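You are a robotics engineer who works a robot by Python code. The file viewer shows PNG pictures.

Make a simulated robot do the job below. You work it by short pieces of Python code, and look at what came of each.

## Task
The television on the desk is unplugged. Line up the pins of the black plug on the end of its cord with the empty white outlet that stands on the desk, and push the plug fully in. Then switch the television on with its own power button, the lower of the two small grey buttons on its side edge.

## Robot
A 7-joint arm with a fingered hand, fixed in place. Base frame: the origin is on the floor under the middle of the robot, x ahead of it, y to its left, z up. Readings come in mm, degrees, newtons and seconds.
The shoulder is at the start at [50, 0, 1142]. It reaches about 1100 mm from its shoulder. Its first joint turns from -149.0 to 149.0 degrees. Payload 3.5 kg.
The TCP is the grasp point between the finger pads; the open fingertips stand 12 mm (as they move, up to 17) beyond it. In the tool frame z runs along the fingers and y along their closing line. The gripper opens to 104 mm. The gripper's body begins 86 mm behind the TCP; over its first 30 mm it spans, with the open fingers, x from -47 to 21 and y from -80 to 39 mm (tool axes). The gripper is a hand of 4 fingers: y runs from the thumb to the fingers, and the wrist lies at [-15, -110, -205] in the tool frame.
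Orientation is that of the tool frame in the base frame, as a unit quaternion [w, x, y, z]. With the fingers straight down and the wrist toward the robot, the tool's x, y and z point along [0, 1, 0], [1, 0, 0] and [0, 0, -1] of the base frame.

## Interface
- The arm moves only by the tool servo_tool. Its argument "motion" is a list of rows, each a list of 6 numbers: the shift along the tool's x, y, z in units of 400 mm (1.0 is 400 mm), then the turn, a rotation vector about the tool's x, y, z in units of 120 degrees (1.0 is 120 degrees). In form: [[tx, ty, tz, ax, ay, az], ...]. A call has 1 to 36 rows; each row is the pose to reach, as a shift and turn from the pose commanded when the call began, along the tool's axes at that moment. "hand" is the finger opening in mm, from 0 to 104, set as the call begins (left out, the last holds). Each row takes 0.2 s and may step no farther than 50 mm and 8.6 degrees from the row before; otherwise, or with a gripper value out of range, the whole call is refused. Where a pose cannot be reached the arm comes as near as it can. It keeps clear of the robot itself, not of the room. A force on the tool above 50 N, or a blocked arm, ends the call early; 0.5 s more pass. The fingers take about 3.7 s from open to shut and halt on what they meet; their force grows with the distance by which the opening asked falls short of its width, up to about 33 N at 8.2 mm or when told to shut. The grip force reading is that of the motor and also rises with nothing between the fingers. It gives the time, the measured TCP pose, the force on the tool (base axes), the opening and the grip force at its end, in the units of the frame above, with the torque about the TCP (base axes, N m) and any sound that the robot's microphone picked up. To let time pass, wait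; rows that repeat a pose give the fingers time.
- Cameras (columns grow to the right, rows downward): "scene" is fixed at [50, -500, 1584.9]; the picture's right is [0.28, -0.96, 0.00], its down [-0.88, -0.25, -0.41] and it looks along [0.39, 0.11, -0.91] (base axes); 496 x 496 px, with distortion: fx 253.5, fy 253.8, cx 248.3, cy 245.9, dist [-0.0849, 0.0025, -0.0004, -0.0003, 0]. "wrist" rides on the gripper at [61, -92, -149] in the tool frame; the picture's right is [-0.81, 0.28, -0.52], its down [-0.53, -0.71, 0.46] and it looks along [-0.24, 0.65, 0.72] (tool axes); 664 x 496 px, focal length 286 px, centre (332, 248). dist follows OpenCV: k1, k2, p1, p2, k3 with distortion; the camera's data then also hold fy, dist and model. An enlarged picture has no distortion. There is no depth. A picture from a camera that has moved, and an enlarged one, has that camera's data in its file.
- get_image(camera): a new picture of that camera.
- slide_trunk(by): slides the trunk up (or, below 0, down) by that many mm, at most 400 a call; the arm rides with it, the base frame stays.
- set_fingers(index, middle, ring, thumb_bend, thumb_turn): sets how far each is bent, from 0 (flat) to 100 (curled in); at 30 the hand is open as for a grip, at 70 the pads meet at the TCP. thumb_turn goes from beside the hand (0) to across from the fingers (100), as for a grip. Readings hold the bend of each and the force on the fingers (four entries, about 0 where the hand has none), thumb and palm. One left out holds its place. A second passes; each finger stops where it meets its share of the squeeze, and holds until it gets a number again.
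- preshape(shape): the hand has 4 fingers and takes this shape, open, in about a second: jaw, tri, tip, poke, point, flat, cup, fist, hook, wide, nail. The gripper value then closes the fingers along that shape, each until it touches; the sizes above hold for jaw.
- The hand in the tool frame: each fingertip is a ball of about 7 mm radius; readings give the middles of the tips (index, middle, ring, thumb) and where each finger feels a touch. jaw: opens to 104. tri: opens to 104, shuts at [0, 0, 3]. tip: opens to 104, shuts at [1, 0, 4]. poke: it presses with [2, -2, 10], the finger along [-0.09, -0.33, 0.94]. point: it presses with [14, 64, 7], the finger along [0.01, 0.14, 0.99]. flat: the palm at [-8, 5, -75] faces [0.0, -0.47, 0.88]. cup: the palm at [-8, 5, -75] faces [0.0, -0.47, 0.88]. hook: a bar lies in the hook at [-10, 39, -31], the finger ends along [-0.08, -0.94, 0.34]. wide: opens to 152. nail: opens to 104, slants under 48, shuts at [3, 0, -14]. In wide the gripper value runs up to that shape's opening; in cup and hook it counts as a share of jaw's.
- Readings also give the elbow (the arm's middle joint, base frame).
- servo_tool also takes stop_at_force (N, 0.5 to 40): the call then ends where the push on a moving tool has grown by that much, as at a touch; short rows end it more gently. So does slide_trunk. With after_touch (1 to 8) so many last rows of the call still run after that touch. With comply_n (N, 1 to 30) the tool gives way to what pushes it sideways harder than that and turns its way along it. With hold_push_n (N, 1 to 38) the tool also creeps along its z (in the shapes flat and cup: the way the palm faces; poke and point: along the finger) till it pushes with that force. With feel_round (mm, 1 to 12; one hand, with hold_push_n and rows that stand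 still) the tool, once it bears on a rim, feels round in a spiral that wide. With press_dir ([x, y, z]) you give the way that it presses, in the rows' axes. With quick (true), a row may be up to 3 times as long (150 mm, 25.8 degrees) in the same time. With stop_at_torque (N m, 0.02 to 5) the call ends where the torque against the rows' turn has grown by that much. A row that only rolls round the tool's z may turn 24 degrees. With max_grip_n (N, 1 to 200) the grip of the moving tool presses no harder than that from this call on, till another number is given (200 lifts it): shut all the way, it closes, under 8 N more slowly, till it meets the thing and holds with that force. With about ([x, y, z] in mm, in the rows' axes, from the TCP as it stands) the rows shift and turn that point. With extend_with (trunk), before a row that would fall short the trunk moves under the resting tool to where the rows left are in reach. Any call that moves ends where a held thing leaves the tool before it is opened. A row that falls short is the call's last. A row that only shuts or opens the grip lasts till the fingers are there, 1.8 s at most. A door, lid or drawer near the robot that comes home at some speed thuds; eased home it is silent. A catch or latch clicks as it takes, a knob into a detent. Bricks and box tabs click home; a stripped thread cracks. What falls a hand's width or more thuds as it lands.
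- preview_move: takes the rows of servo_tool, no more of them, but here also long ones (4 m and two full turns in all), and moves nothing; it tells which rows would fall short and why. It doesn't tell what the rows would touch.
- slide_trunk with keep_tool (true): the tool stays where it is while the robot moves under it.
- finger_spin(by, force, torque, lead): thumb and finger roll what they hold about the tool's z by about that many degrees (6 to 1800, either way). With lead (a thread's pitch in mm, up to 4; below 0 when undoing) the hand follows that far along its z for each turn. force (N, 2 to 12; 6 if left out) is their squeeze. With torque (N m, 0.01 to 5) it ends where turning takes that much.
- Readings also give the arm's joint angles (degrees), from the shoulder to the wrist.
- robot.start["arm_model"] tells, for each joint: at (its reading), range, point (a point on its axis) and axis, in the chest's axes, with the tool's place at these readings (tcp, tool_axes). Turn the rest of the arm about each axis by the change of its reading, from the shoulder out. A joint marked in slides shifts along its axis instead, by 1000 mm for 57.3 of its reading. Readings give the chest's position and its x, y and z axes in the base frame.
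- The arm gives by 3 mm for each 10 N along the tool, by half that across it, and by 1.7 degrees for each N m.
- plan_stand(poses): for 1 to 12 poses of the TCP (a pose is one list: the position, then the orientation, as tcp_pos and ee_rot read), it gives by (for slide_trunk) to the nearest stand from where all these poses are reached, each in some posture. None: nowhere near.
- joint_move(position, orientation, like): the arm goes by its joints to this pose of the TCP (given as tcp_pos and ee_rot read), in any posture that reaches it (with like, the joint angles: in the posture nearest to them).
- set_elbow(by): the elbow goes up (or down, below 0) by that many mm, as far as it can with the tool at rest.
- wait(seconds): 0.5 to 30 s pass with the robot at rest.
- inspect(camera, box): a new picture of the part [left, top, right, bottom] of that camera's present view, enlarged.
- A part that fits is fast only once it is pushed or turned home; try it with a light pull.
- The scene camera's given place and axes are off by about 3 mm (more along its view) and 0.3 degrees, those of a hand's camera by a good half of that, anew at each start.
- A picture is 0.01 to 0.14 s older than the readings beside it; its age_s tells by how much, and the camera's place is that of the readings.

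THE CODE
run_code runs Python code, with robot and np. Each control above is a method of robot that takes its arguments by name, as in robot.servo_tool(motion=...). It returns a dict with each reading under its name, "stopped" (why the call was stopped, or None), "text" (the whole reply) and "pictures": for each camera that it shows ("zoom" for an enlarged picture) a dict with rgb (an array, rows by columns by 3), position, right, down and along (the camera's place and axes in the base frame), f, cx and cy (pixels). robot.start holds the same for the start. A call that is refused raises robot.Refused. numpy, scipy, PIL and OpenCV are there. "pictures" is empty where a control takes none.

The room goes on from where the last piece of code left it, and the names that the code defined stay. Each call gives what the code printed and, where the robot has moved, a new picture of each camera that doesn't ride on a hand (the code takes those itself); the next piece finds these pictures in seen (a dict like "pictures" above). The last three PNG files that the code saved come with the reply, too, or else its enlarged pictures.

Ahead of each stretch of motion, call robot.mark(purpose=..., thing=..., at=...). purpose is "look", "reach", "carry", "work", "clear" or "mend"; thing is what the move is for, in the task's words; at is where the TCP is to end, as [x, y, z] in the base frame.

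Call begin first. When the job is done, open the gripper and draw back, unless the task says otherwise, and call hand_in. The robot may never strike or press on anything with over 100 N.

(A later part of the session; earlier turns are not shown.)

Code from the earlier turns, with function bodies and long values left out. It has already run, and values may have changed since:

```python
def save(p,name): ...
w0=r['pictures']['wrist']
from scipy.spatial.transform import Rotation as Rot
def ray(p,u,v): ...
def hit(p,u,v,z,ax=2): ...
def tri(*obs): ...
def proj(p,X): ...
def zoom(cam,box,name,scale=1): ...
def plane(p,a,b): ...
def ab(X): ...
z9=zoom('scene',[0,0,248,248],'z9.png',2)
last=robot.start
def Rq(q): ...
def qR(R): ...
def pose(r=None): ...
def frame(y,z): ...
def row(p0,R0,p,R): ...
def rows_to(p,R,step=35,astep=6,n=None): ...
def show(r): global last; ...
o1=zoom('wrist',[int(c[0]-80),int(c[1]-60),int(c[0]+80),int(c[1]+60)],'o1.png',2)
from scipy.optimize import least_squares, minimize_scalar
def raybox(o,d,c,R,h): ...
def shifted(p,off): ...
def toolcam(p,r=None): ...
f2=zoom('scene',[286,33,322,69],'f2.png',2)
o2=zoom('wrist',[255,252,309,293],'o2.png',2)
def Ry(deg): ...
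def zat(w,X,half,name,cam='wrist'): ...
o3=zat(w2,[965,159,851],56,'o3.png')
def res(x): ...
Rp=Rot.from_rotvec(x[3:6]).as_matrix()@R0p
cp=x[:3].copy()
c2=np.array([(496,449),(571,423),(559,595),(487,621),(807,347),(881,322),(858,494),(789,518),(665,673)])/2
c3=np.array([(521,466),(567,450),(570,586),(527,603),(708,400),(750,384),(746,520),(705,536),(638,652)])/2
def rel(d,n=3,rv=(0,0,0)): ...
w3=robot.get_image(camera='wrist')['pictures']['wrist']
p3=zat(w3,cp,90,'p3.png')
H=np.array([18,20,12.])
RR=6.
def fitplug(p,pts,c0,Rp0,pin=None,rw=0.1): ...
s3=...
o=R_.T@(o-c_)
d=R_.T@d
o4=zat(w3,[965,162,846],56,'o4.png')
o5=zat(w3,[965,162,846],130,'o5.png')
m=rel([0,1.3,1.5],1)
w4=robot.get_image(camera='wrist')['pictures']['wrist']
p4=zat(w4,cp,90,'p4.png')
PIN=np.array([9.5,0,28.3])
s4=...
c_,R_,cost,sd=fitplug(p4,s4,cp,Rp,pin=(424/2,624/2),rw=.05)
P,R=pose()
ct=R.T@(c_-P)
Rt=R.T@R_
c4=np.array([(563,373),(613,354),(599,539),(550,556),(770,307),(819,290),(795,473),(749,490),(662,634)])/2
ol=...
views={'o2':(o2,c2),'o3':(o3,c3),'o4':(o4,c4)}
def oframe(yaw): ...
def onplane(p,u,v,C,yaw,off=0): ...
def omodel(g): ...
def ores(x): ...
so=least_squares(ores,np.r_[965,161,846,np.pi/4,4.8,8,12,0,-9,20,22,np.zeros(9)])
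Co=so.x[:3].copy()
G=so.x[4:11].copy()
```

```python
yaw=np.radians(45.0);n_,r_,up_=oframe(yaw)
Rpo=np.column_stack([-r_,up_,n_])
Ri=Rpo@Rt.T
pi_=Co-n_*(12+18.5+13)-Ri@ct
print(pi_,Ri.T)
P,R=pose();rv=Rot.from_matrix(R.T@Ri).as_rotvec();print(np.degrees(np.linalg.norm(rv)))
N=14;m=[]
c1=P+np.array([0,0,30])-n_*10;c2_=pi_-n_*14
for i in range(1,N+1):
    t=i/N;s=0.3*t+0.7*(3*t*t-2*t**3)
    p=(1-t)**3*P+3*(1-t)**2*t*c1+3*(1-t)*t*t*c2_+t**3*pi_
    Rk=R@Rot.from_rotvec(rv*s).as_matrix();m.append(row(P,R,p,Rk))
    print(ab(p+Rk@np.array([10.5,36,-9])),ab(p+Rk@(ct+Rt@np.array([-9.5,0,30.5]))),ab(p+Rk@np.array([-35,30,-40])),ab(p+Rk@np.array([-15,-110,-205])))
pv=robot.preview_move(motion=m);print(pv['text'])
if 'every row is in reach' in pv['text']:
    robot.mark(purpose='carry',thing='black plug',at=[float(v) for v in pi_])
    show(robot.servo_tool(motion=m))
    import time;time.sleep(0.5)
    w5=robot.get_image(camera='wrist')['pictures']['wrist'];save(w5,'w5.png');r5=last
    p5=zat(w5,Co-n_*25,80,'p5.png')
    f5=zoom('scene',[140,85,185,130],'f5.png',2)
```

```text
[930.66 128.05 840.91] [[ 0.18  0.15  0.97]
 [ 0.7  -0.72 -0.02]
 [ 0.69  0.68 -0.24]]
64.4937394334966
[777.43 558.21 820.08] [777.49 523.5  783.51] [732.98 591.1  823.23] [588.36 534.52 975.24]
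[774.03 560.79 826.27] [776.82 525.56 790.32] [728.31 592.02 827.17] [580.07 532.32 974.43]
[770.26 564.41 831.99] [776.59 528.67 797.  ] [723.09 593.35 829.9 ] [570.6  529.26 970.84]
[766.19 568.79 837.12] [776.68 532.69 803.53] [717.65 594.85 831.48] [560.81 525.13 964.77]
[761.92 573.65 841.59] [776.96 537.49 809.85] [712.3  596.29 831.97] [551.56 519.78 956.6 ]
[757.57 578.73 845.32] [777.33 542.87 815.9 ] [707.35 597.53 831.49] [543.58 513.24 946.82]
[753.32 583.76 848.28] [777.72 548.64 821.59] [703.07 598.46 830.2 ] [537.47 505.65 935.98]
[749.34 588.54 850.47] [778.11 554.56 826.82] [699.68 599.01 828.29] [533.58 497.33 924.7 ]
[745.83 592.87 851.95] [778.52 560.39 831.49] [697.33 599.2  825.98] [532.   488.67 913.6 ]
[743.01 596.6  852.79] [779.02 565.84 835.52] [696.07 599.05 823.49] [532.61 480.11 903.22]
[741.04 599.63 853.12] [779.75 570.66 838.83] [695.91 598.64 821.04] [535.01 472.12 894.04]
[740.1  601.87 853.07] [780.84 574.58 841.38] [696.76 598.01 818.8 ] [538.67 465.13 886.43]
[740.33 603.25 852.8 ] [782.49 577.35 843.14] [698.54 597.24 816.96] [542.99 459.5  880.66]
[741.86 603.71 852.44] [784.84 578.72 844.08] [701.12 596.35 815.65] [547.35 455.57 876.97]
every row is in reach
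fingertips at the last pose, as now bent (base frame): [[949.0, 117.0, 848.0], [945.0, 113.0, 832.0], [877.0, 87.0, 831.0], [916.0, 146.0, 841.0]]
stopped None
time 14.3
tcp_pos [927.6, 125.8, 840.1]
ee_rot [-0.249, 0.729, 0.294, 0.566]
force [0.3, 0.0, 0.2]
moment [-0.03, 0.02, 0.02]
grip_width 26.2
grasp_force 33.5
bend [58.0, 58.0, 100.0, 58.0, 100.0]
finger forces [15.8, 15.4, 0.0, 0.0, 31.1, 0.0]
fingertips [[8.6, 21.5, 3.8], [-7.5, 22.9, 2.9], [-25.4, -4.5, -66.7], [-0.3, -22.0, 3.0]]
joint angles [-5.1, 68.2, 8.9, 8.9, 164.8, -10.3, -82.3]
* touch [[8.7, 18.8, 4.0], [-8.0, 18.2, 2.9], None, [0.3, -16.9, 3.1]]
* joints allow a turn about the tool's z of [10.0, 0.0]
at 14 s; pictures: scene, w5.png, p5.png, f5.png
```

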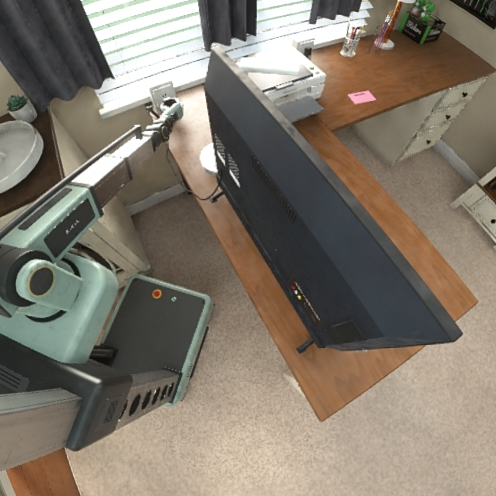

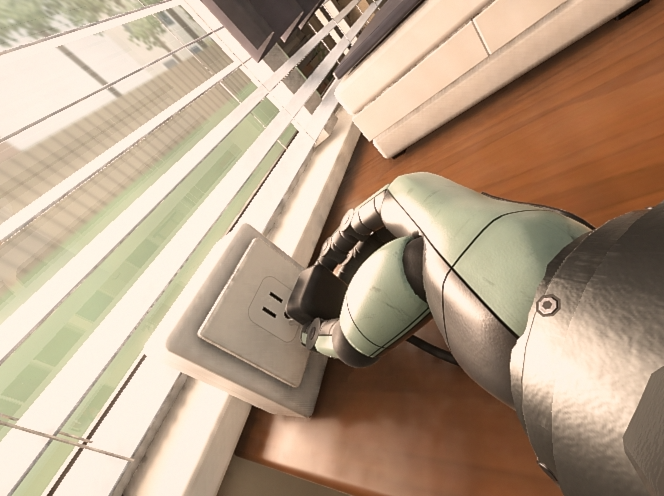

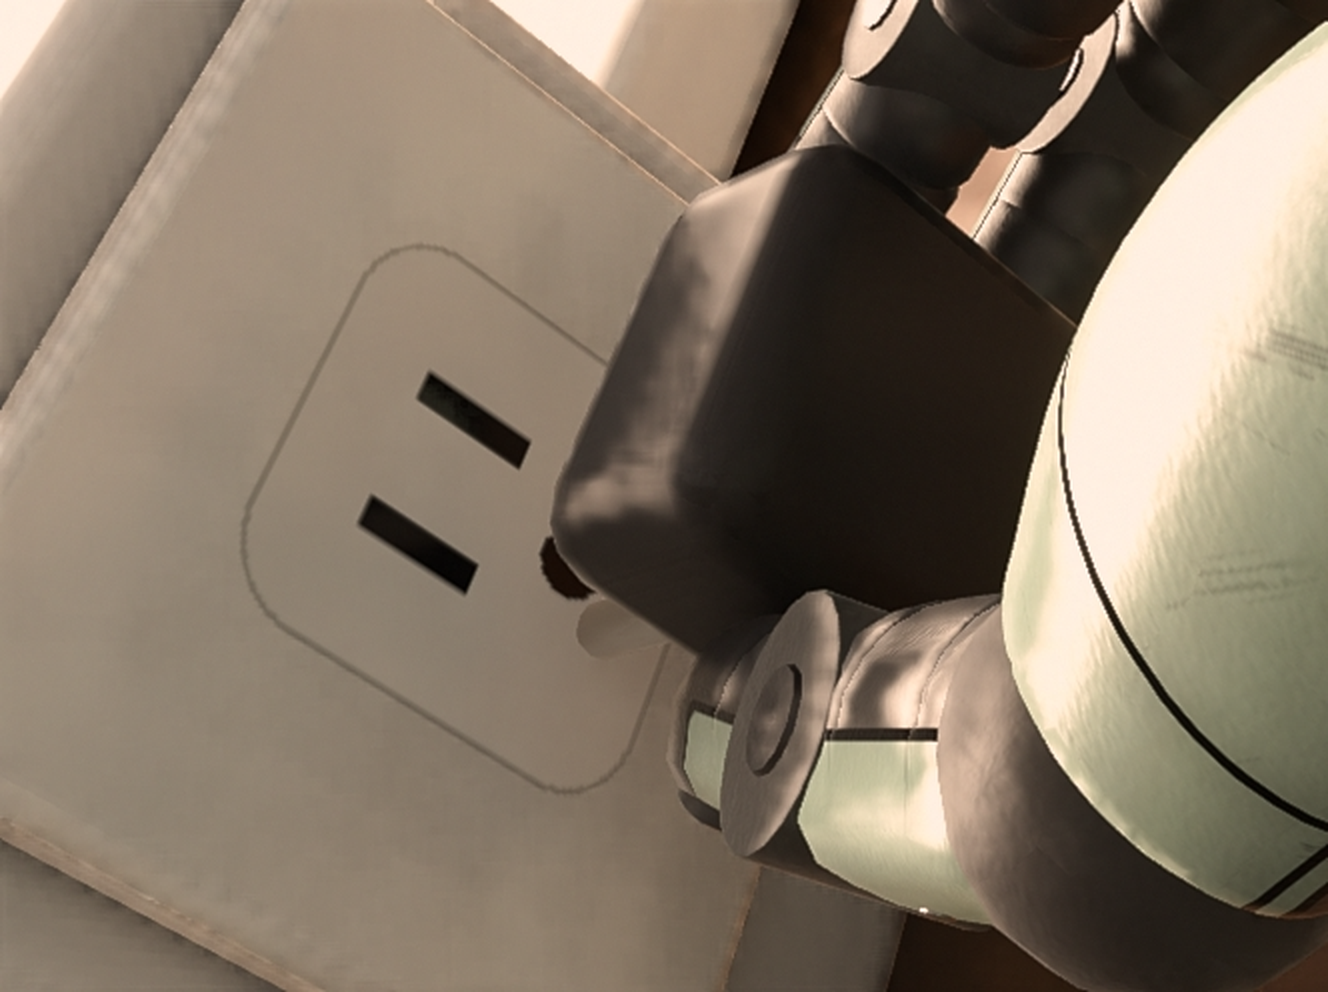

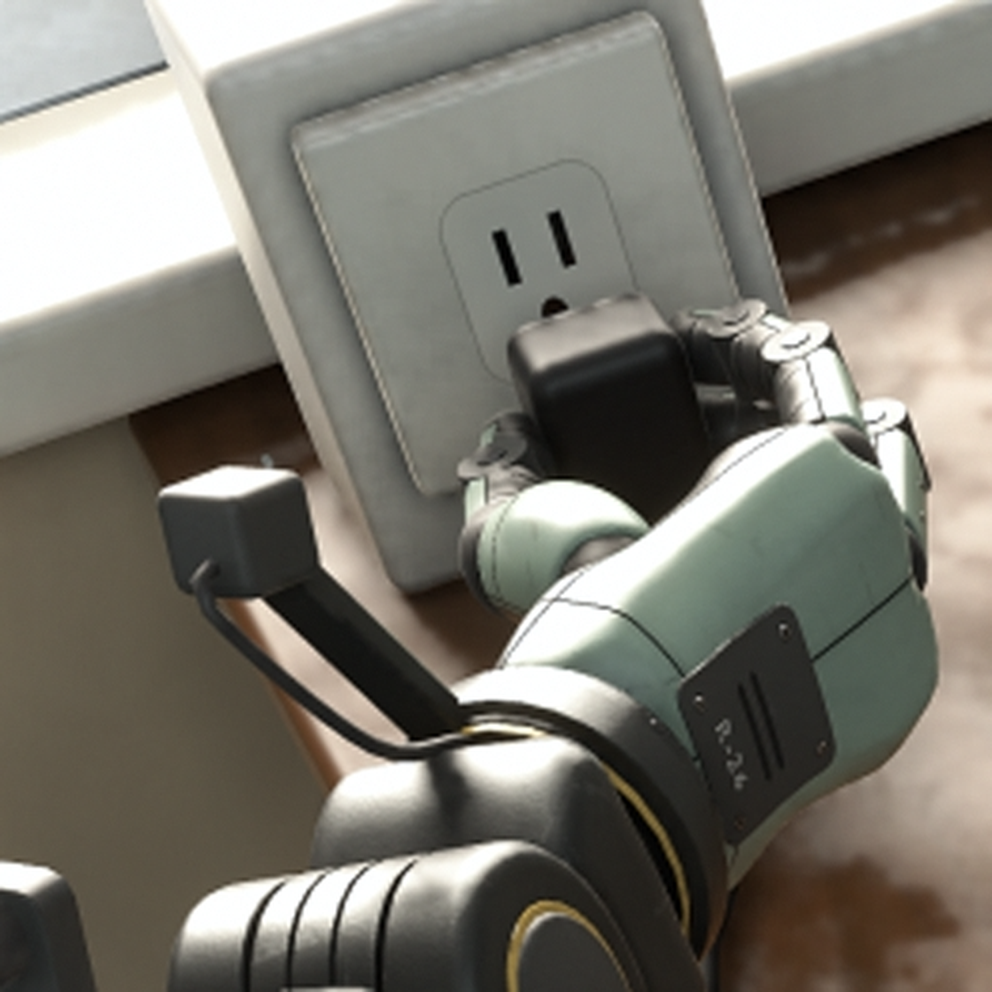

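```python
def fitoutlet(p,cs,idx,olp,C0):
    def res(x):
        out=[]
        for uv,mm in zip(cs,omodel(G)[idx]): out+=list((onplane(p,*uv,x[:3],yaw)-mm)/.12)
        for side,pts in olp.items():
            for u,v in pts:
                q=onplane(p,u/2,v/2,x[:3],yaw);out.append({'l':q[0]+G[5],'r':q[0]-G[5],'t':q[1]-G[6],'b':q[1]+G[6]}[side]/.2)
        return np.array(out)
    s=least_squares(res,C0);return s.x,s.cost,np.sqrt(np.diag(np.linalg.inv(s.jac.T@s.jac)))
c5=np.array([(357,524),(371,493),(479,564),(469,595),(416,399),(429,371),(531,441),(521,470)])/2
ol['p5']=dict(l=[(300,639),(520,773)],r=[(480,270),(590,347)],t=[(350,302),(262,480)],b=[(660,667),(635,735)])
C5,cost,sd=fitoutlet(p5,c5,list(range(8)),ol['p5'],Co);print(C5,ab(C5),ab(Co),cost,sd)
views['p5']=(p5,c5)
so=least_squares(ores,np.r_[so.x[:11],np.zeros(12)]);print(so.x,ab(so.x[:3]),np.degrees(so.x[3]),so.cost)
s5=np.array([(830,143),(790,152),(740,176),(698,196),(668,235),(630,320),(595,400),(558,485),(551,520),(560,550),(588,584),(640,619),(690,650),(1070,320),(980,244),(870,160)])/2
P,R=pose()
c_,R_,cost,sd=fitplug(p5,s5,P+R@ct,R@Rt,pin=(604/2,630/2),rw=.05);print(ab(c_),(Rpo.T@R_).round(3),cost,sd)
print('in tool',R.T@(c_-P),(R.T@R_).T.round(3), toolcam(p5)['position'])
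print('rot err',Rot.from_matrix(Rpo.T@R_).as_rotvec(degrees=True), Rot.from_matrix(R@Ri.T).as_rotvec(degrees=True))
print(robot.preview_move(motion=rows_to(pi_+n_*32,Ri,n=4))['text'])
print(robot.plan_stand(poses=[list(pi_)+qR(Ri),list(pi_+n_*32)+qR(Ri)])['text'])
```

```text
[966.11 158.9  847.07] [795.5  570.79 847.07] [797.84 569.22 844.08] 12.616461024943584 [0.53 0.18 0.24]
[965.03 160.54 846.37   0.79   4.92   7.98  12.08  -0.16  -8.85  19.17
  21.63  -0.82  -0.99  -0.13   0.9   -0.18   0.23  -0.14  -0.85   1.17
   0.06   2.02  -1.28] [795.9  568.86 846.37] 45.04056168442097 32.524929951278104
[749.96 568.82 842.91] [[ 1.   -0.02  0.01]
 [ 0.02  1.   -0.02]
 [-0.01  0.02  1.  ]] 6.404194450243408 [0.49 0.11 0.22 0.01 0.01 0.01]
in tool [3.98 1.81 4.27] [[-0.01 -1.   -0.  ]
 [ 0.98 -0.01 -0.21]
 [ 0.21 -0.01  0.98]] [  63.32  -91.67 -150.  ]
rot err [1.39 0.7  1.01] [0.33 0.35 1.06]
would fall short: row 1, 2, 3, 4 (row 1: joint 5 at its end (1 is at the shoulder); short by 9.0 mm and 2.0 degrees; another posture of the arm reaches the last pose; with extend_with the robot looks for a place from which the rows are in reach)
fingertips at the last pose, as now bent (base frame): [[975.0, 141.0, 849.0], [971.0, 137.0, 833.0], [901.0, 108.0, 833.0], [942.0, 171.0, 841.0]]
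by: -200.0
at 14 s; pictures: scene
```

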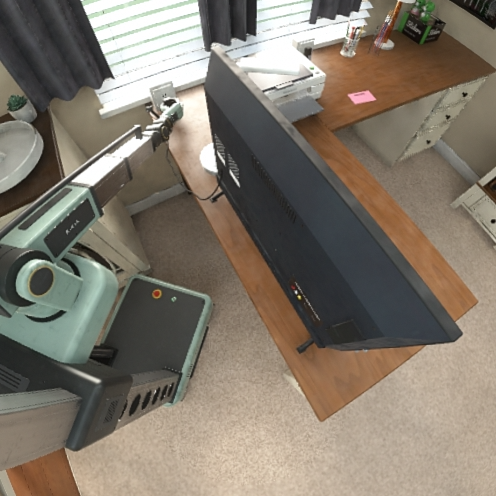

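```python
for z in (800,900,1000): print(z,hit(z9,214,398,z),hit(z9,176,268,z),hit(w0,62,175,z),hit(w0,110,490,z))
print(last['elbow'],P+R@np.array([-15,-110,-205]))
f6=zoom('scene',[0,100,300,400],'f6.png',2)
```

```text
800 [436.57 371.95 800.  ] [843.1  772.87 800.  ] [728.05 580.37 800.  ] [455.77 302.53 800.  ]
900 [387.32 260.86 900.  ] [742.05 610.7  900.  ] [676.16 520.51 900.  ] [466.94 307.02 900.  ]
1000 [ 338.07  149.77 1000.  ] [ 641.01  448.53 1000.  ] [ 624.27  460.65 1000.  ] [ 478.11  311.5  1000.  ]
[614.9, 49.5, 914.7] [707.54  58.33 877.12]
at 14 s; pictures: f6.png
```

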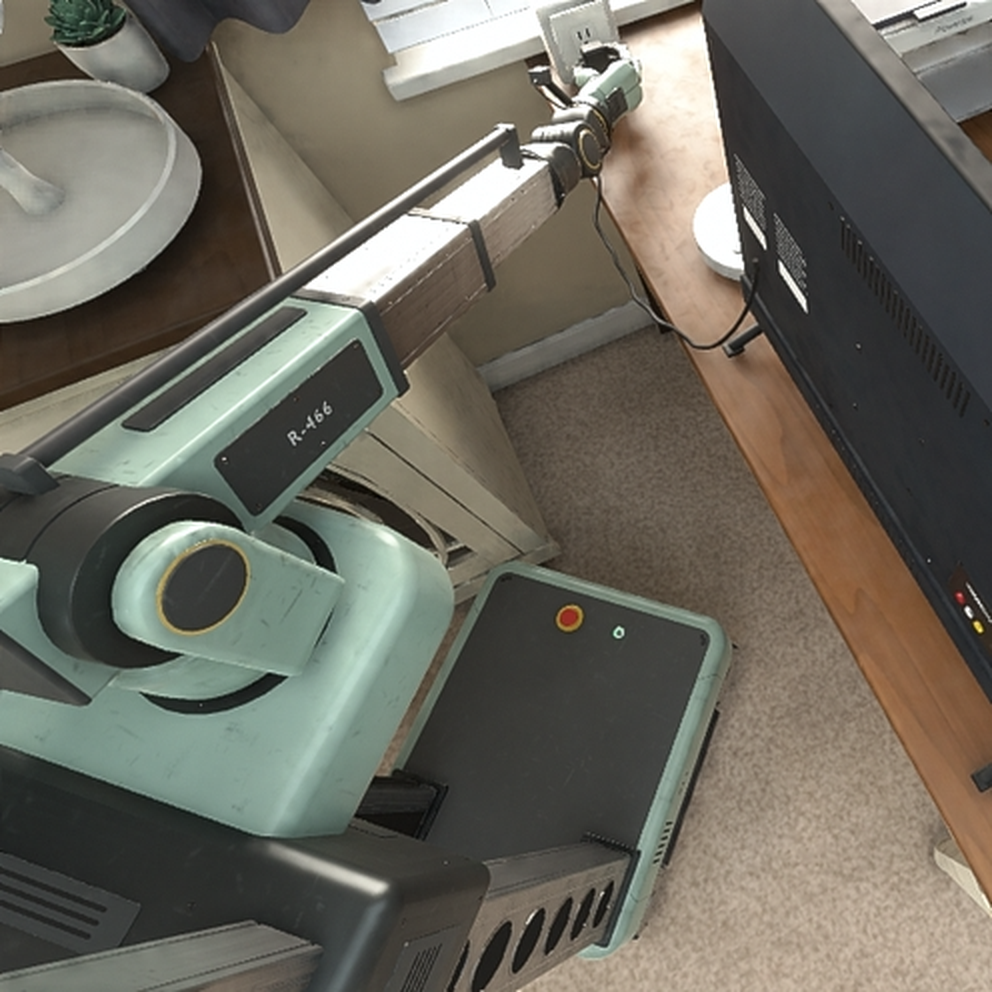

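```python
robot.mark(purpose='carry',thing='black plug',at=[float(v) for v in last['tcp_pos']])
show(robot.slide_trunk(by=-230,keep_tool=True))
time.sleep(0.7)
w6=robot.get_image(camera='wrist');print({k:v for k,v in w6.items() if k!='pictures'});w6=w6['pictures']['wrist'];r6=last
p6=zat(w6,Co-n_*25,80,'p6.png')
```

```text
stopped None
time 14.9
tcp_pos [927.6, 125.8, 840.2]
ee_rot [-0.249, 0.729, 0.294, 0.566]
force [-0.1, 0.2, -0.4]
moment [-0.03, 0.02, 0.02]
grip_width 26.2
grasp_force 33.0
bend [58.0, 58.0, 100.0, 58.0, 100.0]
finger forces [16.2, 15.1, 0.0, 0.0, 31.4, 0.1]
fingertips [[8.6, 21.5, 3.8], [-7.5, 22.9, 2.9], [-25.4, -4.5, -66.7], [1.7, -22.4, 2.8]]
joint angles [-5.1, 68.2, 8.9, 8.9, 164.8, -10.3, -82.3]
* touch [[8.6, 19.3, 4.1], [-7.9, 18.7, 2.7], None, [1.0, -17.6, 3.4]]
* out of reach, approached as far as the arm can row 1
{'stopped': None, 'text': 'taken', 'taken': ''}
at 15 s; pictures: scene, p6.png
```

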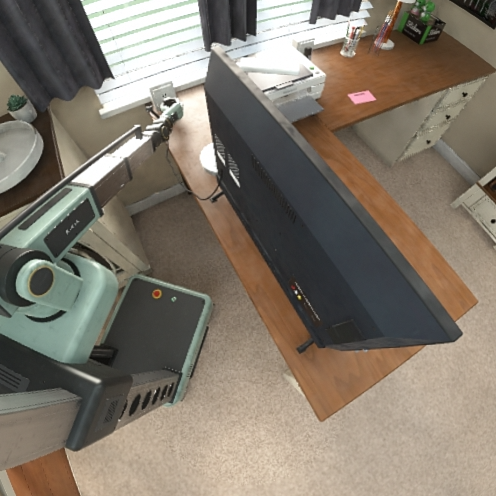

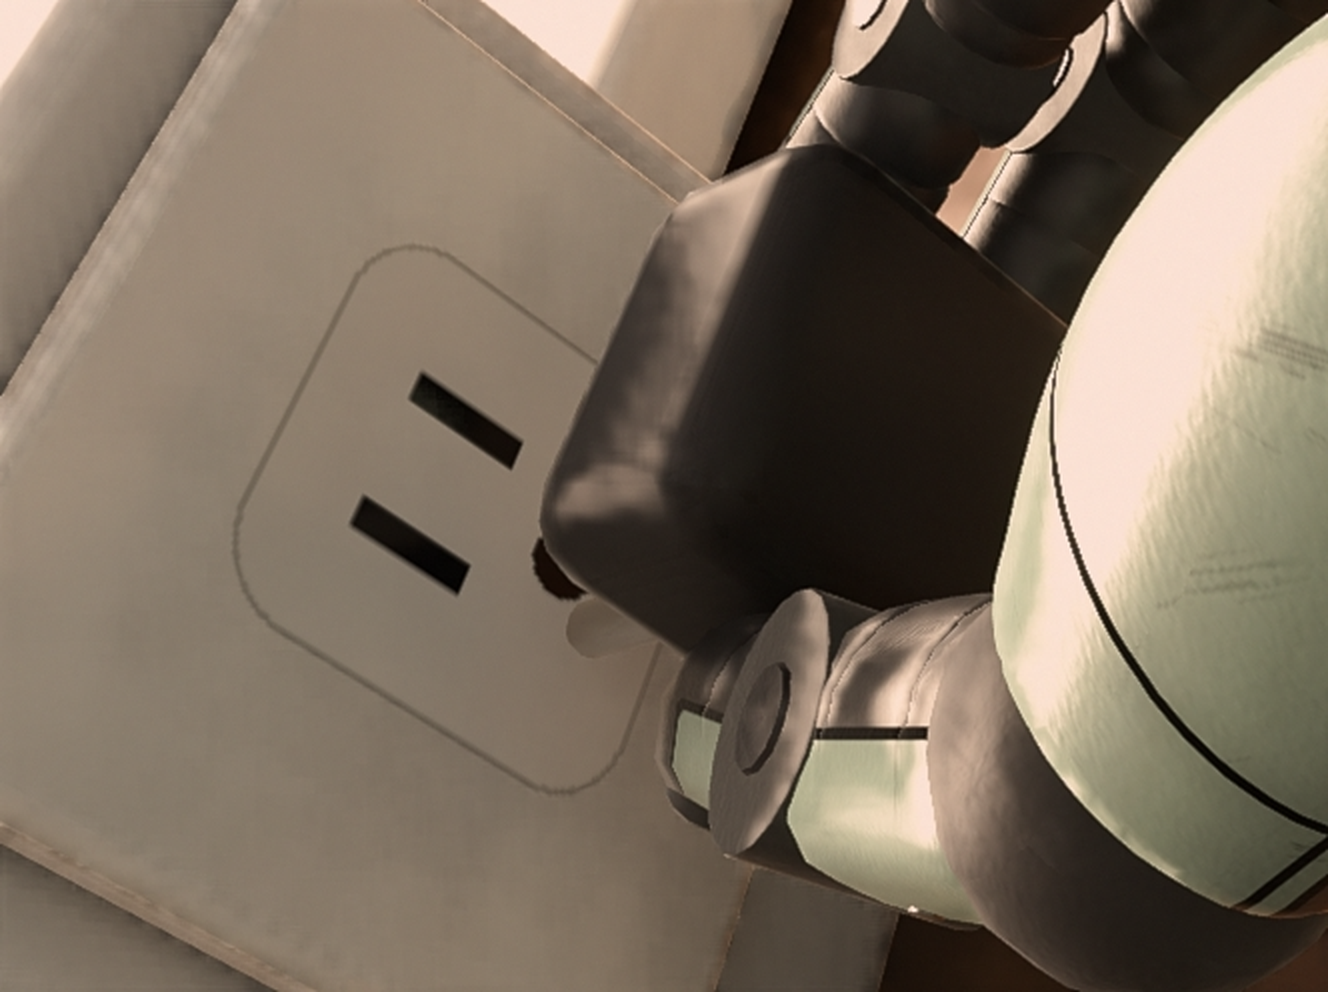

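```python
print(last['text'])
print(robot.preview_move(motion=[[0,0,0,0,0,0]])['text'])
P,R=pose();print([ (P+R@np.array(f)).round(1) for f in last['fingertips']]);print([ (pi_+Ri@np.array(f)).round(1) for f in last['fingertips']])
AM=robot.start['arm_model']
def fk(q,chest):
    p=np.array(AM['tcp'],float);Rr=np.array(AM['tool_axes'],float).T
    for i in range(6,-1,-1):
        ax=np.array(AM['axis'][i]);ax=ax/np.linalg.norm(ax);dq=q[i]-AM['at'][i]
        if AM['slides'][i]: p=p+ax*dq*1000/57.3
        else:
            M=Rot.from_rotvec(ax*np.radians(dq)).as_matrix();o=np.array(AM['point'][i]);p=o+M@(p-o);Rr=M@Rr
    return p+np.array(chest),Rr
def ik(p,Rr,q0,chest):
    def res(v):
        q=np.r_[v[:3],v[2:]];pp,RR_=fk(q,chest);return np.r_[pp-p,5*Rot.from_matrix(RR_@Rr.T).as_rotvec(degrees=True)]
    s=least_squares(res,np.r_[q0[:3],q0[4:]]);return np.r_[s.x[:3],s.x[2:]]
ch=np.array(last['chest position']);q0=np.array(last['joint angles']);print(fk(q0,ch)[0])
for nm,(p,Rr) in dict(now=(P,R),cmd=(pi_,Ri),back=(P-n_*10,R)).items():
    q=q0
    for dz in (0,-20,-40,-60,-80,-100,-120,-140,-160,-200,-230):
        q=ik(p,Rr,q,ch+[0,0,dz]);print(nm,dz,q)
```

```text
time: 14.9
tcp_pos: [927.6, 125.8, 840.2]
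ee_rot: [-0.249, 0.729, 0.294, 0.566]
force: [-0.1, 0.2, -0.4]
moment: [-0.03, 0.02, 0.02]
grip_width: 26.2
grasp_force: 33.0
shape: tri
bend: [58.0, 58.0, 100.0, 58.0, 100.0]
finger forces: [16.2, 15.1, 0.0, 0.0, 31.4, 0.1]
fingertips: [[8.6, 21.5, 3.8], [-7.5, 22.9, 2.9], [-25.4, -4.5, -66.7], [1.7, -22.4, 2.8]]
touch: [[8.6, 19.3, 4.1], [-7.9, 18.7, 2.7], -, [1.0, -17.6, 3.4]]
joint angles: [-5.1, 68.2, 8.9, 8.9, 164.8, -10.3, -82.3]
elbow: [614.9, 49.5, 914.7]
out of reach, approached as far as the arm can: row 1
trunk travel left (down, up): [-627.0, 83.0]
chest position: [-0.8, -0.2, 1140.8]
chest axes: [[1.0, 0.0, 0.0001], [0.0, 1.0, -0.0005], [-0.0001, 0.0005, 1.0]]
every row is in reach
fingertips at the last pose, as now bent (base frame): [[949.0, 115.0, 849.0], [945.0, 111.0, 832.0], [876.0, 79.0, 832.0], [915.0, 144.0, 842.0]]
[array([947.1, 114.6, 847. ]), array([944.4, 110.6, 831.5]), array([874.4,  78.8, 831.4]), array([913.9, 143.7, 841.9])]
[array([949.9, 116.5, 847.9]), array([947.3, 112.5, 832.4]), array([876.7,  82. , 832. ]), array([917.3, 146.3, 842.4])]
[927.36 125.44 840.46]
now 0 [ -5.15  68.21   8.91   8.91 165.46 -10.22 -83.16]
now -20 [ -5.16  69.72   8.7    8.7  163.02  -8.76 -80.68]
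now -40 [ -5.16  71.26   8.51   8.51 159.52  -7.3  -77.15]
now -60 [ -5.16  72.84   8.33   8.33 154.17  -5.86 -71.76]
now -80 [ -5.16  74.43   8.17   8.17 145.26  -4.47 -62.82]
now -100 [ -5.16  76.06   8.02   8.02 128.89  -3.27 -46.42]
now -120 [ -5.16  77.7    7.89   7.89  99.15  -2.58 -16.63]
now -140 [-5.16 79.37  7.78  7.78 63.73 -2.84 18.82]
now -160 [-5.16 81.05  7.68  7.68 40.87 -3.89 41.72]
now -200 [-5.16 84.47  7.54  7.54 21.84 -6.84 60.83]
now -230 [-5.17 87.06  7.47  7.47 15.91 -9.3  66.81]
cmd 0 [ -5.71  68.26   8.97   8.97 174.94 -10.2  -92.52]
cmd -20 [ -5.71  69.77   8.76   8.76 174.08  -8.7  -91.65]
cmd -40 [ -5.71  71.3    8.57   8.57 172.83  -7.18 -90.39]
cmd -60 [ -5.71  72.87   8.4    8.4  170.87  -5.63 -88.41]
cmd -80 [ -5.71  74.46   8.23   8.23 167.33  -4.06 -84.86]
cmd -100 [ -5.71  76.08   8.09   8.09 159.23  -2.51 -76.75]
cmd -120 [ -5.72  77.72   7.96   7.96 128.43  -1.13 -45.93]
cmd -140 [-5.71 79.38  7.84  7.84 42.84 -1.3  39.67]
cmd -160 [-5.72 81.06  7.75  7.75 18.58 -2.78 63.94]
cmd -200 [-5.72 84.47  7.6   7.6   8.34 -6.1  74.21]
cmd -230 [-5.72 87.05  7.54  7.54  5.86 -8.66 76.71]
back 0 [ -4.59  67.98   8.7    8.7  162.86 -10.58 -80.73]
back -20 [ -4.59  69.5    8.5    8.5  160.08  -9.14 -77.91]
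back -40 [ -4.59  71.06   8.3    8.3  156.17  -7.69 -73.96]
back -60 [ -4.6   72.65   8.12   8.12 150.36  -6.27 -68.1 ]
back -80 [ -4.6   74.26   7.96   7.96 141.1   -4.94 -58.8 ]
back -100 [ -4.6   75.9    7.81   7.81 125.45  -3.8  -43.1 ]
back -120 [ -4.6   77.56   7.68   7.68  99.96  -3.14 -17.56]
back -140 [-4.6  79.25  7.56  7.56 69.78 -3.3  12.66]
back -160 [-4.6  80.95  7.47  7.47 47.44 -4.2  35.05]
back -200 [-4.6  84.41  7.32  7.32 26.21 -7.01 56.37]
back -230 [-4.6  87.03  7.25  7.25 19.2  -9.43 63.45]
at 15 s; pictures: scene
```

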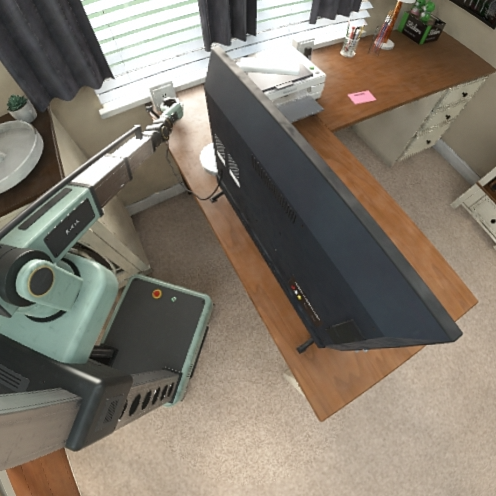

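```python
show(robot.slide_trunk(by=-230,keep_tool=True))
print(last['chest position'])
time.sleep(0.7)
w6=robot.get_image(camera='wrist')['pictures']['wrist'];r6=last
p6=zat(w6,Co-n_*25,80,'p6.png')
```

```text
stopped None
time 16.7
tcp_pos [928.2, 127.4, 840.5]
ee_rot [-0.249, 0.729, 0.294, 0.566]
force [0.0, 0.2, -0.8]
moment [-0.04, 0.02, -0.01]
grip_width 26.4
grasp_force 33.0
bend [58.0, 59.0, 100.0, 58.0, 100.0]
finger forces [16.1, 15.4, 0.0, 0.1, 31.2, 0.0]
fingertips [[10.3, 21.9, 4.5], [-7.4, 21.7, 2.8], [-25.4, -4.5, -66.7], [1.8, -22.2, 3.1]]
joint angles [-5.1, 74.4, 8.2, 8.2, 144.9, -4.5, -62.3]
* touch [[9.9, 17.7, 3.6], [-7.2, 17.3, 3.4], None, [2.3, -18.6, 2.6]]
* out of reach, approached as far as the arm can row 1
[-0.4, 0.5, 1062.0]
at 17 s; pictures: scene, p6.png
```

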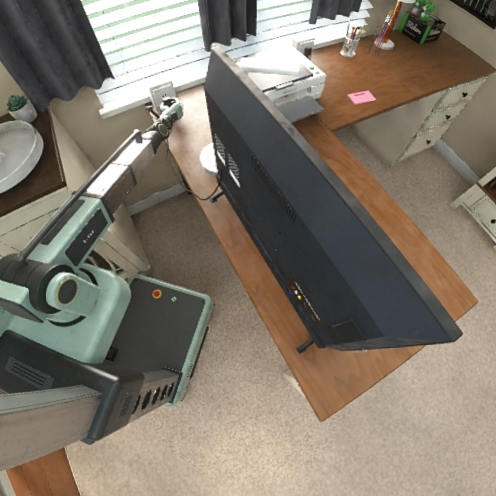

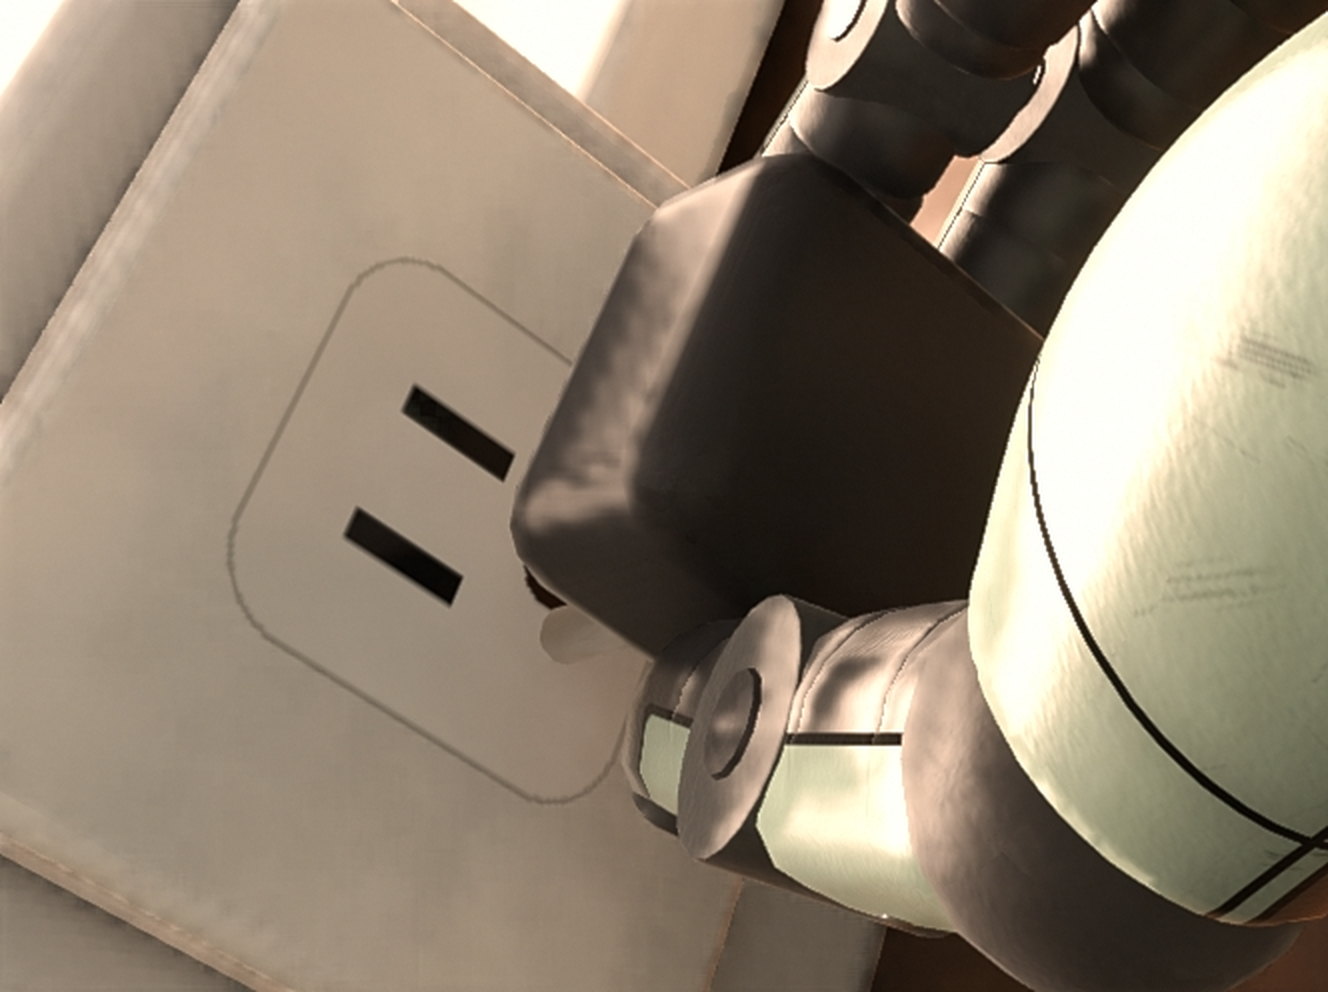

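```python
for by in (-20,-15,-13,-17,-85):
    r=robot.slide_trunk(by=by,keep_tool=True);last=r
    bad=[k for k in r if 'out of reach' in k]
    print(by,r['time'],r['tcp_pos'],r['joint angles'],r['chest position'],r['force'],bad)
    if bad or r['stopped']: break
time.sleep(0.7)
w6=robot.get_image(camera='wrist')['pictures']['wrist'];r6=last
p6=zat(w6,Co-n_*25,80,'p6.png')
```

```text
-20 17.8 [928.2, 127.4, 840.2] [-5.1, 76.2, 8.0, 8.0, 126.9, -3.2, -44.2] [-0.4, 0.3, 1041.2] [0.2, 0.3, -0.7] []
-15 18.9 [928.3, 127.2, 840.3] [-5.1, 77.5, 7.9, 7.9, 104.8, -2.7, -22.2] [0.5, 1.0, 1025.3] [-0.2, 0.5, -0.8] []
-13 20.1 [928.2, 127.0, 840.1] [-5.1, 78.5, 7.8, 7.8, 83.4, -2.7, -0.7] [1.1, 0.6, 1012.6] [-0.3, -0.5, -0.5] []
-17 21.2 [927.7, 125.4, 841.8] [-5.1, 79.8, 7.8, 7.8, 58.4, -3.2, 24.3] [0.7, 1.1, 996.8] [0.0, -0.3, -0.4] []
-85 23.1 [927.7, 125.8, 841.7] [-5.1, 87.1, 7.5, 7.5, 16.6, -9.3, 66.3] [-0.8, -0.7, 911.8] [0.0, 0.0, -0.5] []
at 23 s; pictures: scene, p6.png
```

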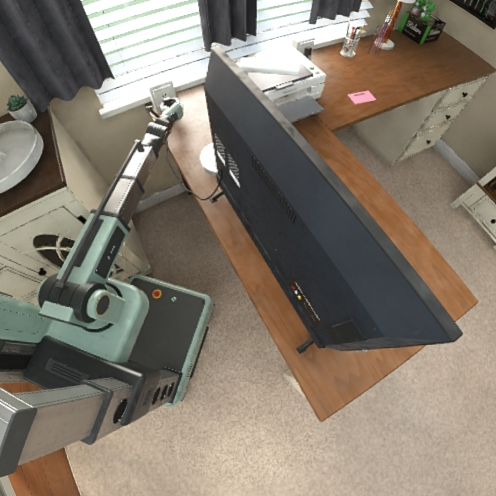

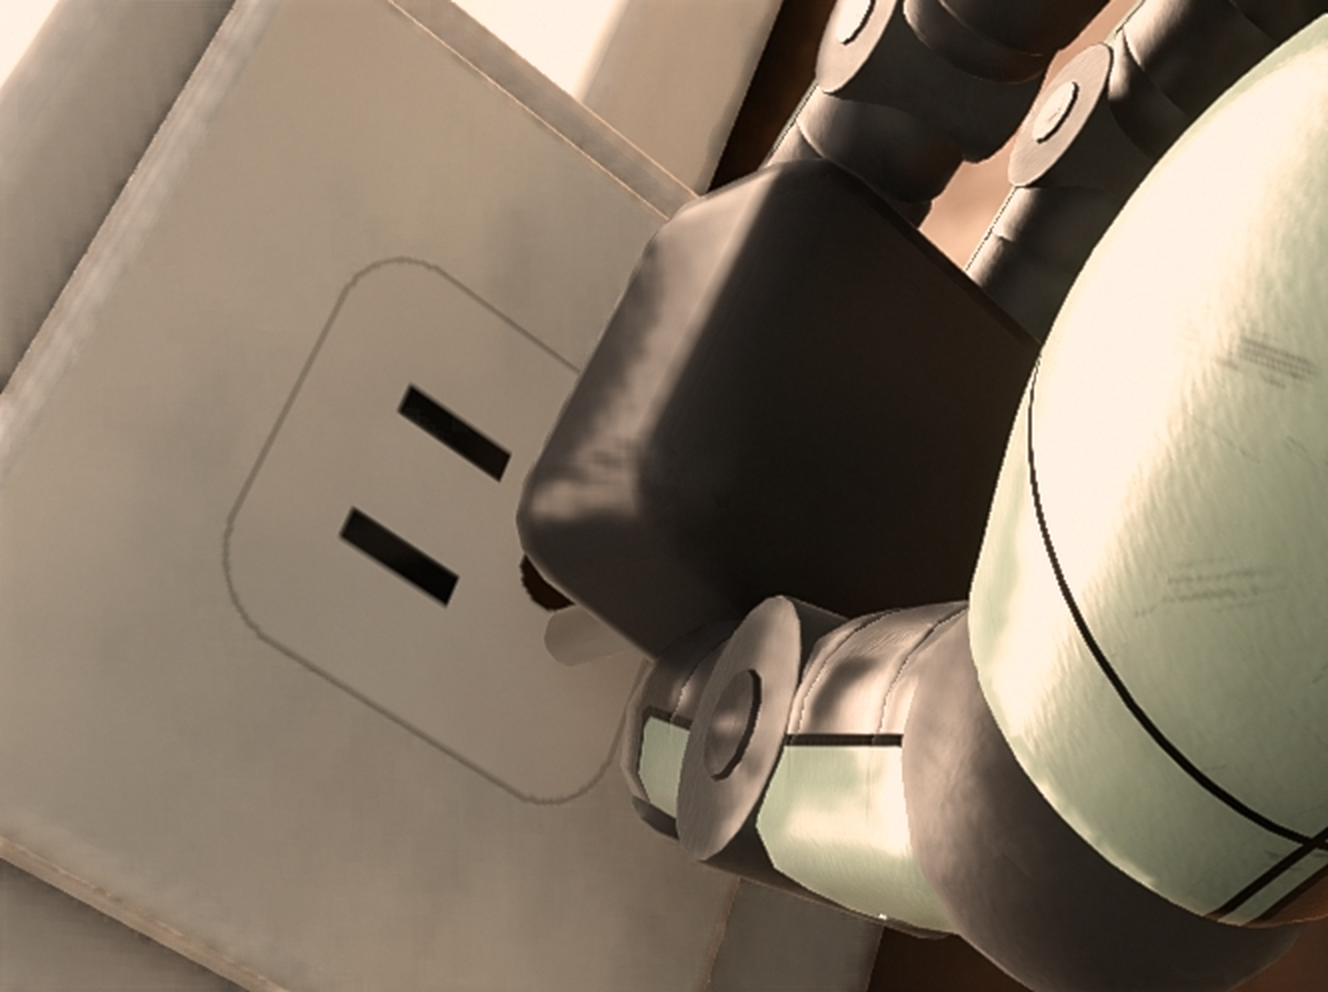

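```python
show(last)
G=so.x[4:11].copy()
c6=np.array([(339,537),(353,507),(459,576),(448,607),(397,412),(411,384),(511,454),(502,482)])/2
ol['p6']=dict(l=[(280,649),(500,783)],r=[(460,283),(560,355)],t=[(332,314),(244,492)],b=[(640,680),(618,740)])
C6,cost,sd=fitoutlet(p6,c6,list(range(8)),ol['p6'],Co);print(C6,ab(C6),cost,sd)
s6=np.array([(810,159),(770,166),(720,189),(682,207),(650,243),(610,325),(570,405),(526,484),(517,516),(524,547),(550,583),(600,621),(645,656),(1035,340),(960,267),(850,175)])/2
P,R=pose()
c_,R_,cost,sd=fitplug(p6,s6,P+R@ct,R@Rt,pin=(572/2,638/2),rw=.08);print(ab(c_),(Rpo.T@R_).round(3),cost,sd)
print('in tool',R.T@(c_-P),(R.T@R_).T.round(3), toolcam(p6)['position'])
print('rot err',Rot.from_matrix(Rpo.T@R_).as_rotvec(degrees=True))
```

```text
stopped None
time 23.1
tcp_pos [927.7, 125.8, 841.7]
ee_rot [-0.249, 0.729, 0.294, 0.566]
force [0.0, 0.0, -0.5]
moment [-0.01, 0.0, 0.04]
grip_width 26.1
grasp_force 33.1
bend [58.0, 59.0, 100.0, 58.0, 100.0]
finger forces [17.0, 14.4, 0.1, 0.0, 31.4, 0.0]
fingertips [[9.2, 23.0, 4.8], [-9.7, 21.6, 3.0], [-25.4, -4.5, -66.7], [1.8, -22.2, 3.1]]
joint angles [-5.1, 87.1, 7.5, 7.5, 16.6, -9.3, 66.3]
* touch [[10.0, 19.1, 4.3], [-9.6, 17.9, 3.4], None, [1.8, -18.1, 2.3]]
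[965.31 160.38 847.71] [795.98 569.17 847.71] 7.841082467519744 [0.53 0.18 0.24]
[752.19 567.4  843.4 ] [[ 1.   -0.07 -0.  ]
 [ 0.07  1.   -0.02]
 [ 0.    0.02  1.  ]] 8.31586363227242 [0.5  0.11 0.22 0.01 0.01 0.01]
in tool [3.37 0.35 6.65] [[ 0.04 -1.   -0.  ]
 [ 0.98  0.04 -0.21]
 [ 0.21  0.01  0.98]] [  62.51  -92.18 -147.76]
rot err [ 1.34 -0.12  4.  ]
at 23 s; pictures: none, as the robot has not moved
```

```python
def align_target(C,c_,R_,gap):
    P,R=pose();dR=Rpo@R_.T;Rn=dR@R;cn=C-n_*(30.7+gap);return cn-dR@(c_-P),Rn
ct=R.T@(c_-P);Rt=R.T@R_
pt,Rn=align_target(C6,c_,R_,4);print(pt)
robot.mark(purpose='carry',thing='black plug',at=[float(v) for v in pt])
show(robot.servo_tool(motion=rows_to(pt,Rn,n=3),stop_at_force=5))
time.sleep(0.5)
w7=robot.get_image(camera='wrist')['pictures']['wrist'];r7=last
p7=zat(w7,Co-n_*20,72,'p7.png')
f7=zoom('scene',[150,88,180,118],'f7.png',2)
```

```text
[935.51 130.9  845.82]
stopped None
time 24.4
tcp_pos [935.1, 130.9, 844.4]
ee_rot [-0.227, 0.713, 0.313, 0.585]
force [0.1, 0.0, -1.1]
moment [0.02, 0.05, 0.01]
grip_width 25.7
grasp_force 33.1
bend [59.0, 59.0, 100.0, 58.0, 100.0]
finger forces [16.0, 16.3, 0.0, 0.0, 32.5, 0.1]
fingertips [[10.3, 21.9, 4.2], [-7.7, 21.9, 4.7], [-25.4, -4.5, -66.7], [0.3, -22.2, 3.4]]
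joint angles [-5.5, 86.3, 7.7, 7.7, 23.1, -5.0, 57.5]
* touch [[10.2, 16.9, 4.5], [-7.5, 18.2, 4.0], None, [0.2, -17.7, 3.1]]
* joints allow a turn about the tool's z of [0.0, 0.0]
at 24 s; pictures: scene, p7.png, f7.png
```

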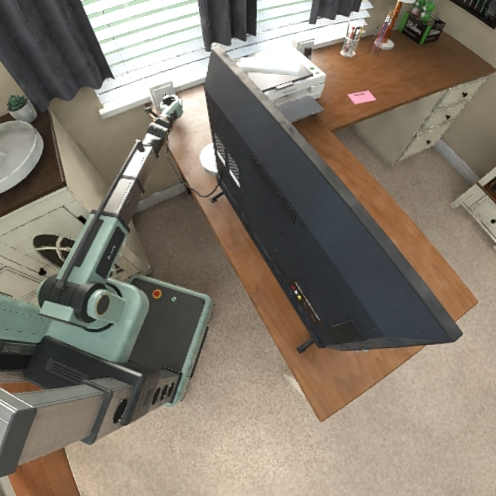

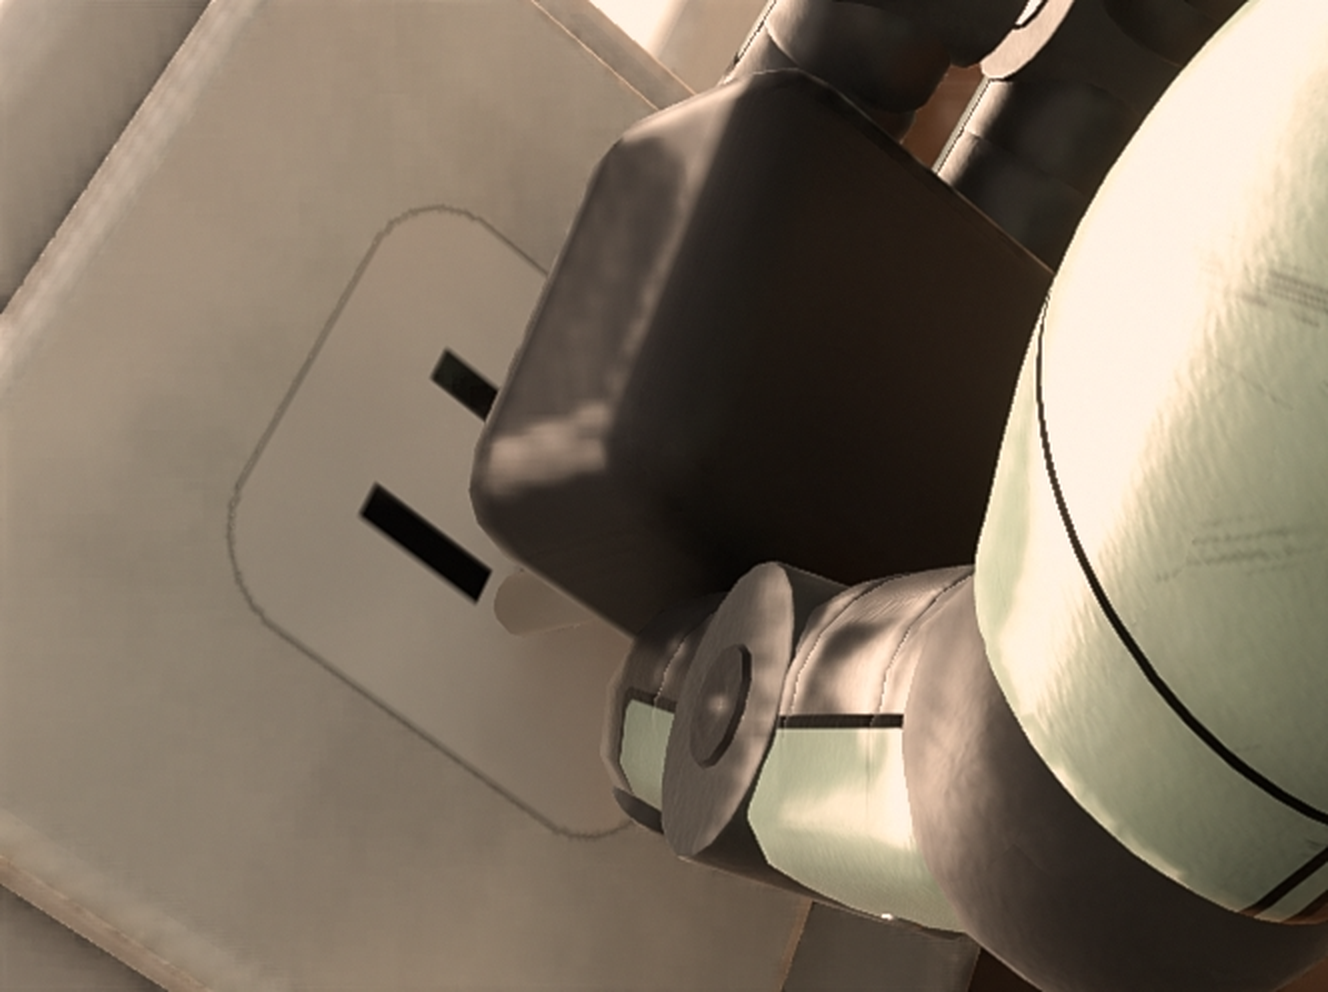

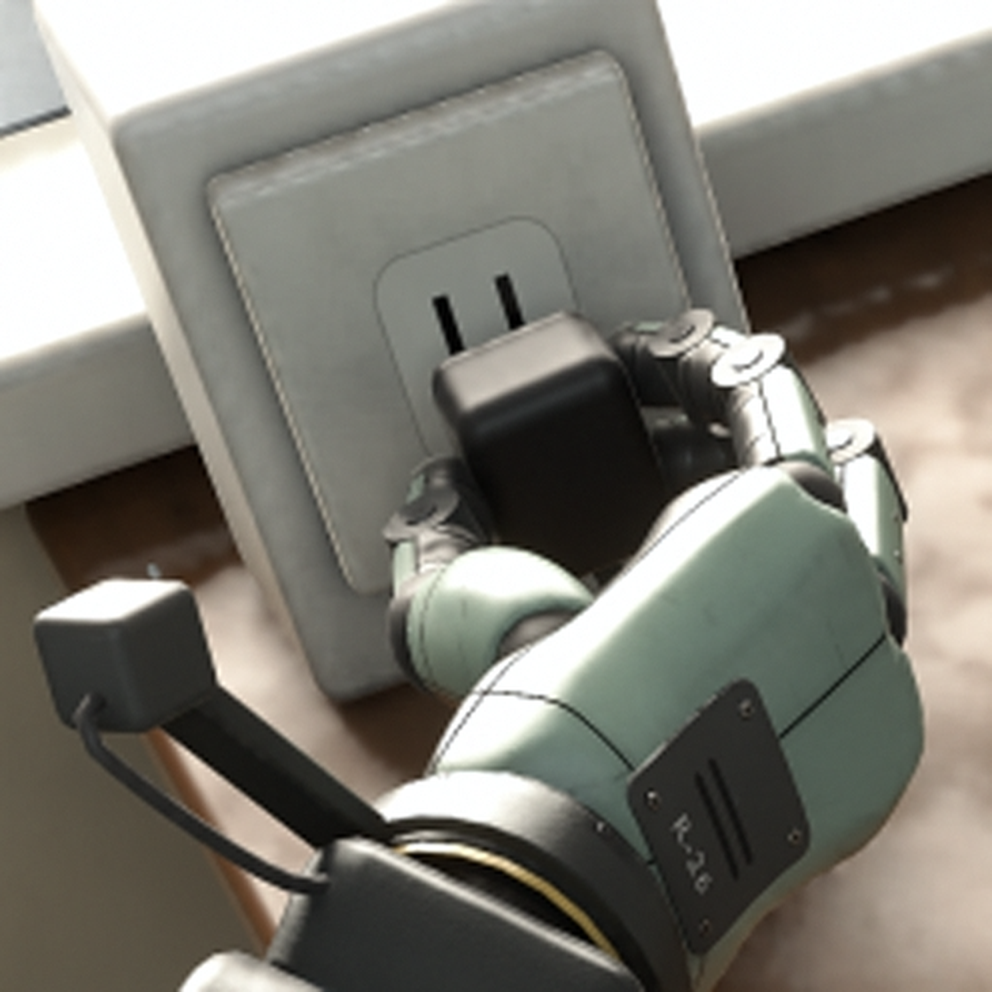

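```python
c7=np.array([(358,515),(375,482),(492,571),(477,604),(430,378),(446,347)])/2
ol['p7']=dict(l=[(290,644),(530,815)],r=[(500,232),(540,266)],t=[(360,270),(250,470)])
C7,cost,sd=fitoutlet(p7,c7,list(range(6)),ol['p7'],Co);print(C7,ab(C7),cost,sd)
s7=np.array([(795,69),(750,75),(700,93),(655,114),(622,138),(596,175),(560,258),(520,348),(480,440),(470,480),(477,516),(505,550),(570,595),(625,633),(1045,265),(950,186),(830,92)])/2
P,R=pose()
c_,R_,cost,sd=fitplug(p7,s7,P+R@ct,R@Rt,pin=(526/2,603/2),rw=.08);print(ab(c_),(Rpo.T@R_).round(3),cost,sd)
print('in tool',R.T@(c_-P),(R.T@R_).T.round(3), toolcam(p7)['position'])
print('rot err',Rot.from_matrix(Rpo.T@R_).as_rotvec(degrees=True))
print('pins mid',ab(c_+R_@np.array([0,0,30.7]))-ab(C7))
# other outlet, assuming same plane
pts=dict(TL=(420,322),TR=(738,228),BR=(648,645),top=(570,385),left=(488,480),ptop=(580,402),pbackTL=(566,463),pbackTR=(676,430),pbackBL=(530,648),pbackBR=(642,610))
for k,(u,v) in pts.items(): print(k,onplane(f2,u/2,v/2,C7-(n_*22 if 'back' in k else 0),yaw))
```

```text
[964.38 159.09 846.78] [794.41 569.43 846.78] 2.7882112859509376 [0.69 0.21 0.28]
[760.1  570.9  845.95] [[ 1.    0.06  0.01]
 [-0.06  1.    0.01]
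 [-0.01 -0.01  1.  ]] 7.701112544929682 [0.49 0.1  0.18 0.01 0.01 0.01]
in tool [2.76 2.35 5.85] [[-0.01 -1.    0.  ]
 [ 0.97 -0.01 -0.22]
 [ 0.22 -0.    0.97]] [  61.86  -90.73 -149.  ]
rot err [-0.5   0.58 -3.14]
pins mid [-3.62  1.15 -0.58]
TL [738.71  54.69]
TR [824.07  52.41]
BR [823.74 -29.43]
top [784.58  32.07]
left [766.03  18.21]
ptop [788.45  27.9 ]
pbackTL [768.7  30.5]
pbackTR [798.67  29.6 ]
pbackBL [768.77  -5.92]
pbackBR [799.84  -6.11]
at 24 s; pictures: none, as the robot has not moved
```

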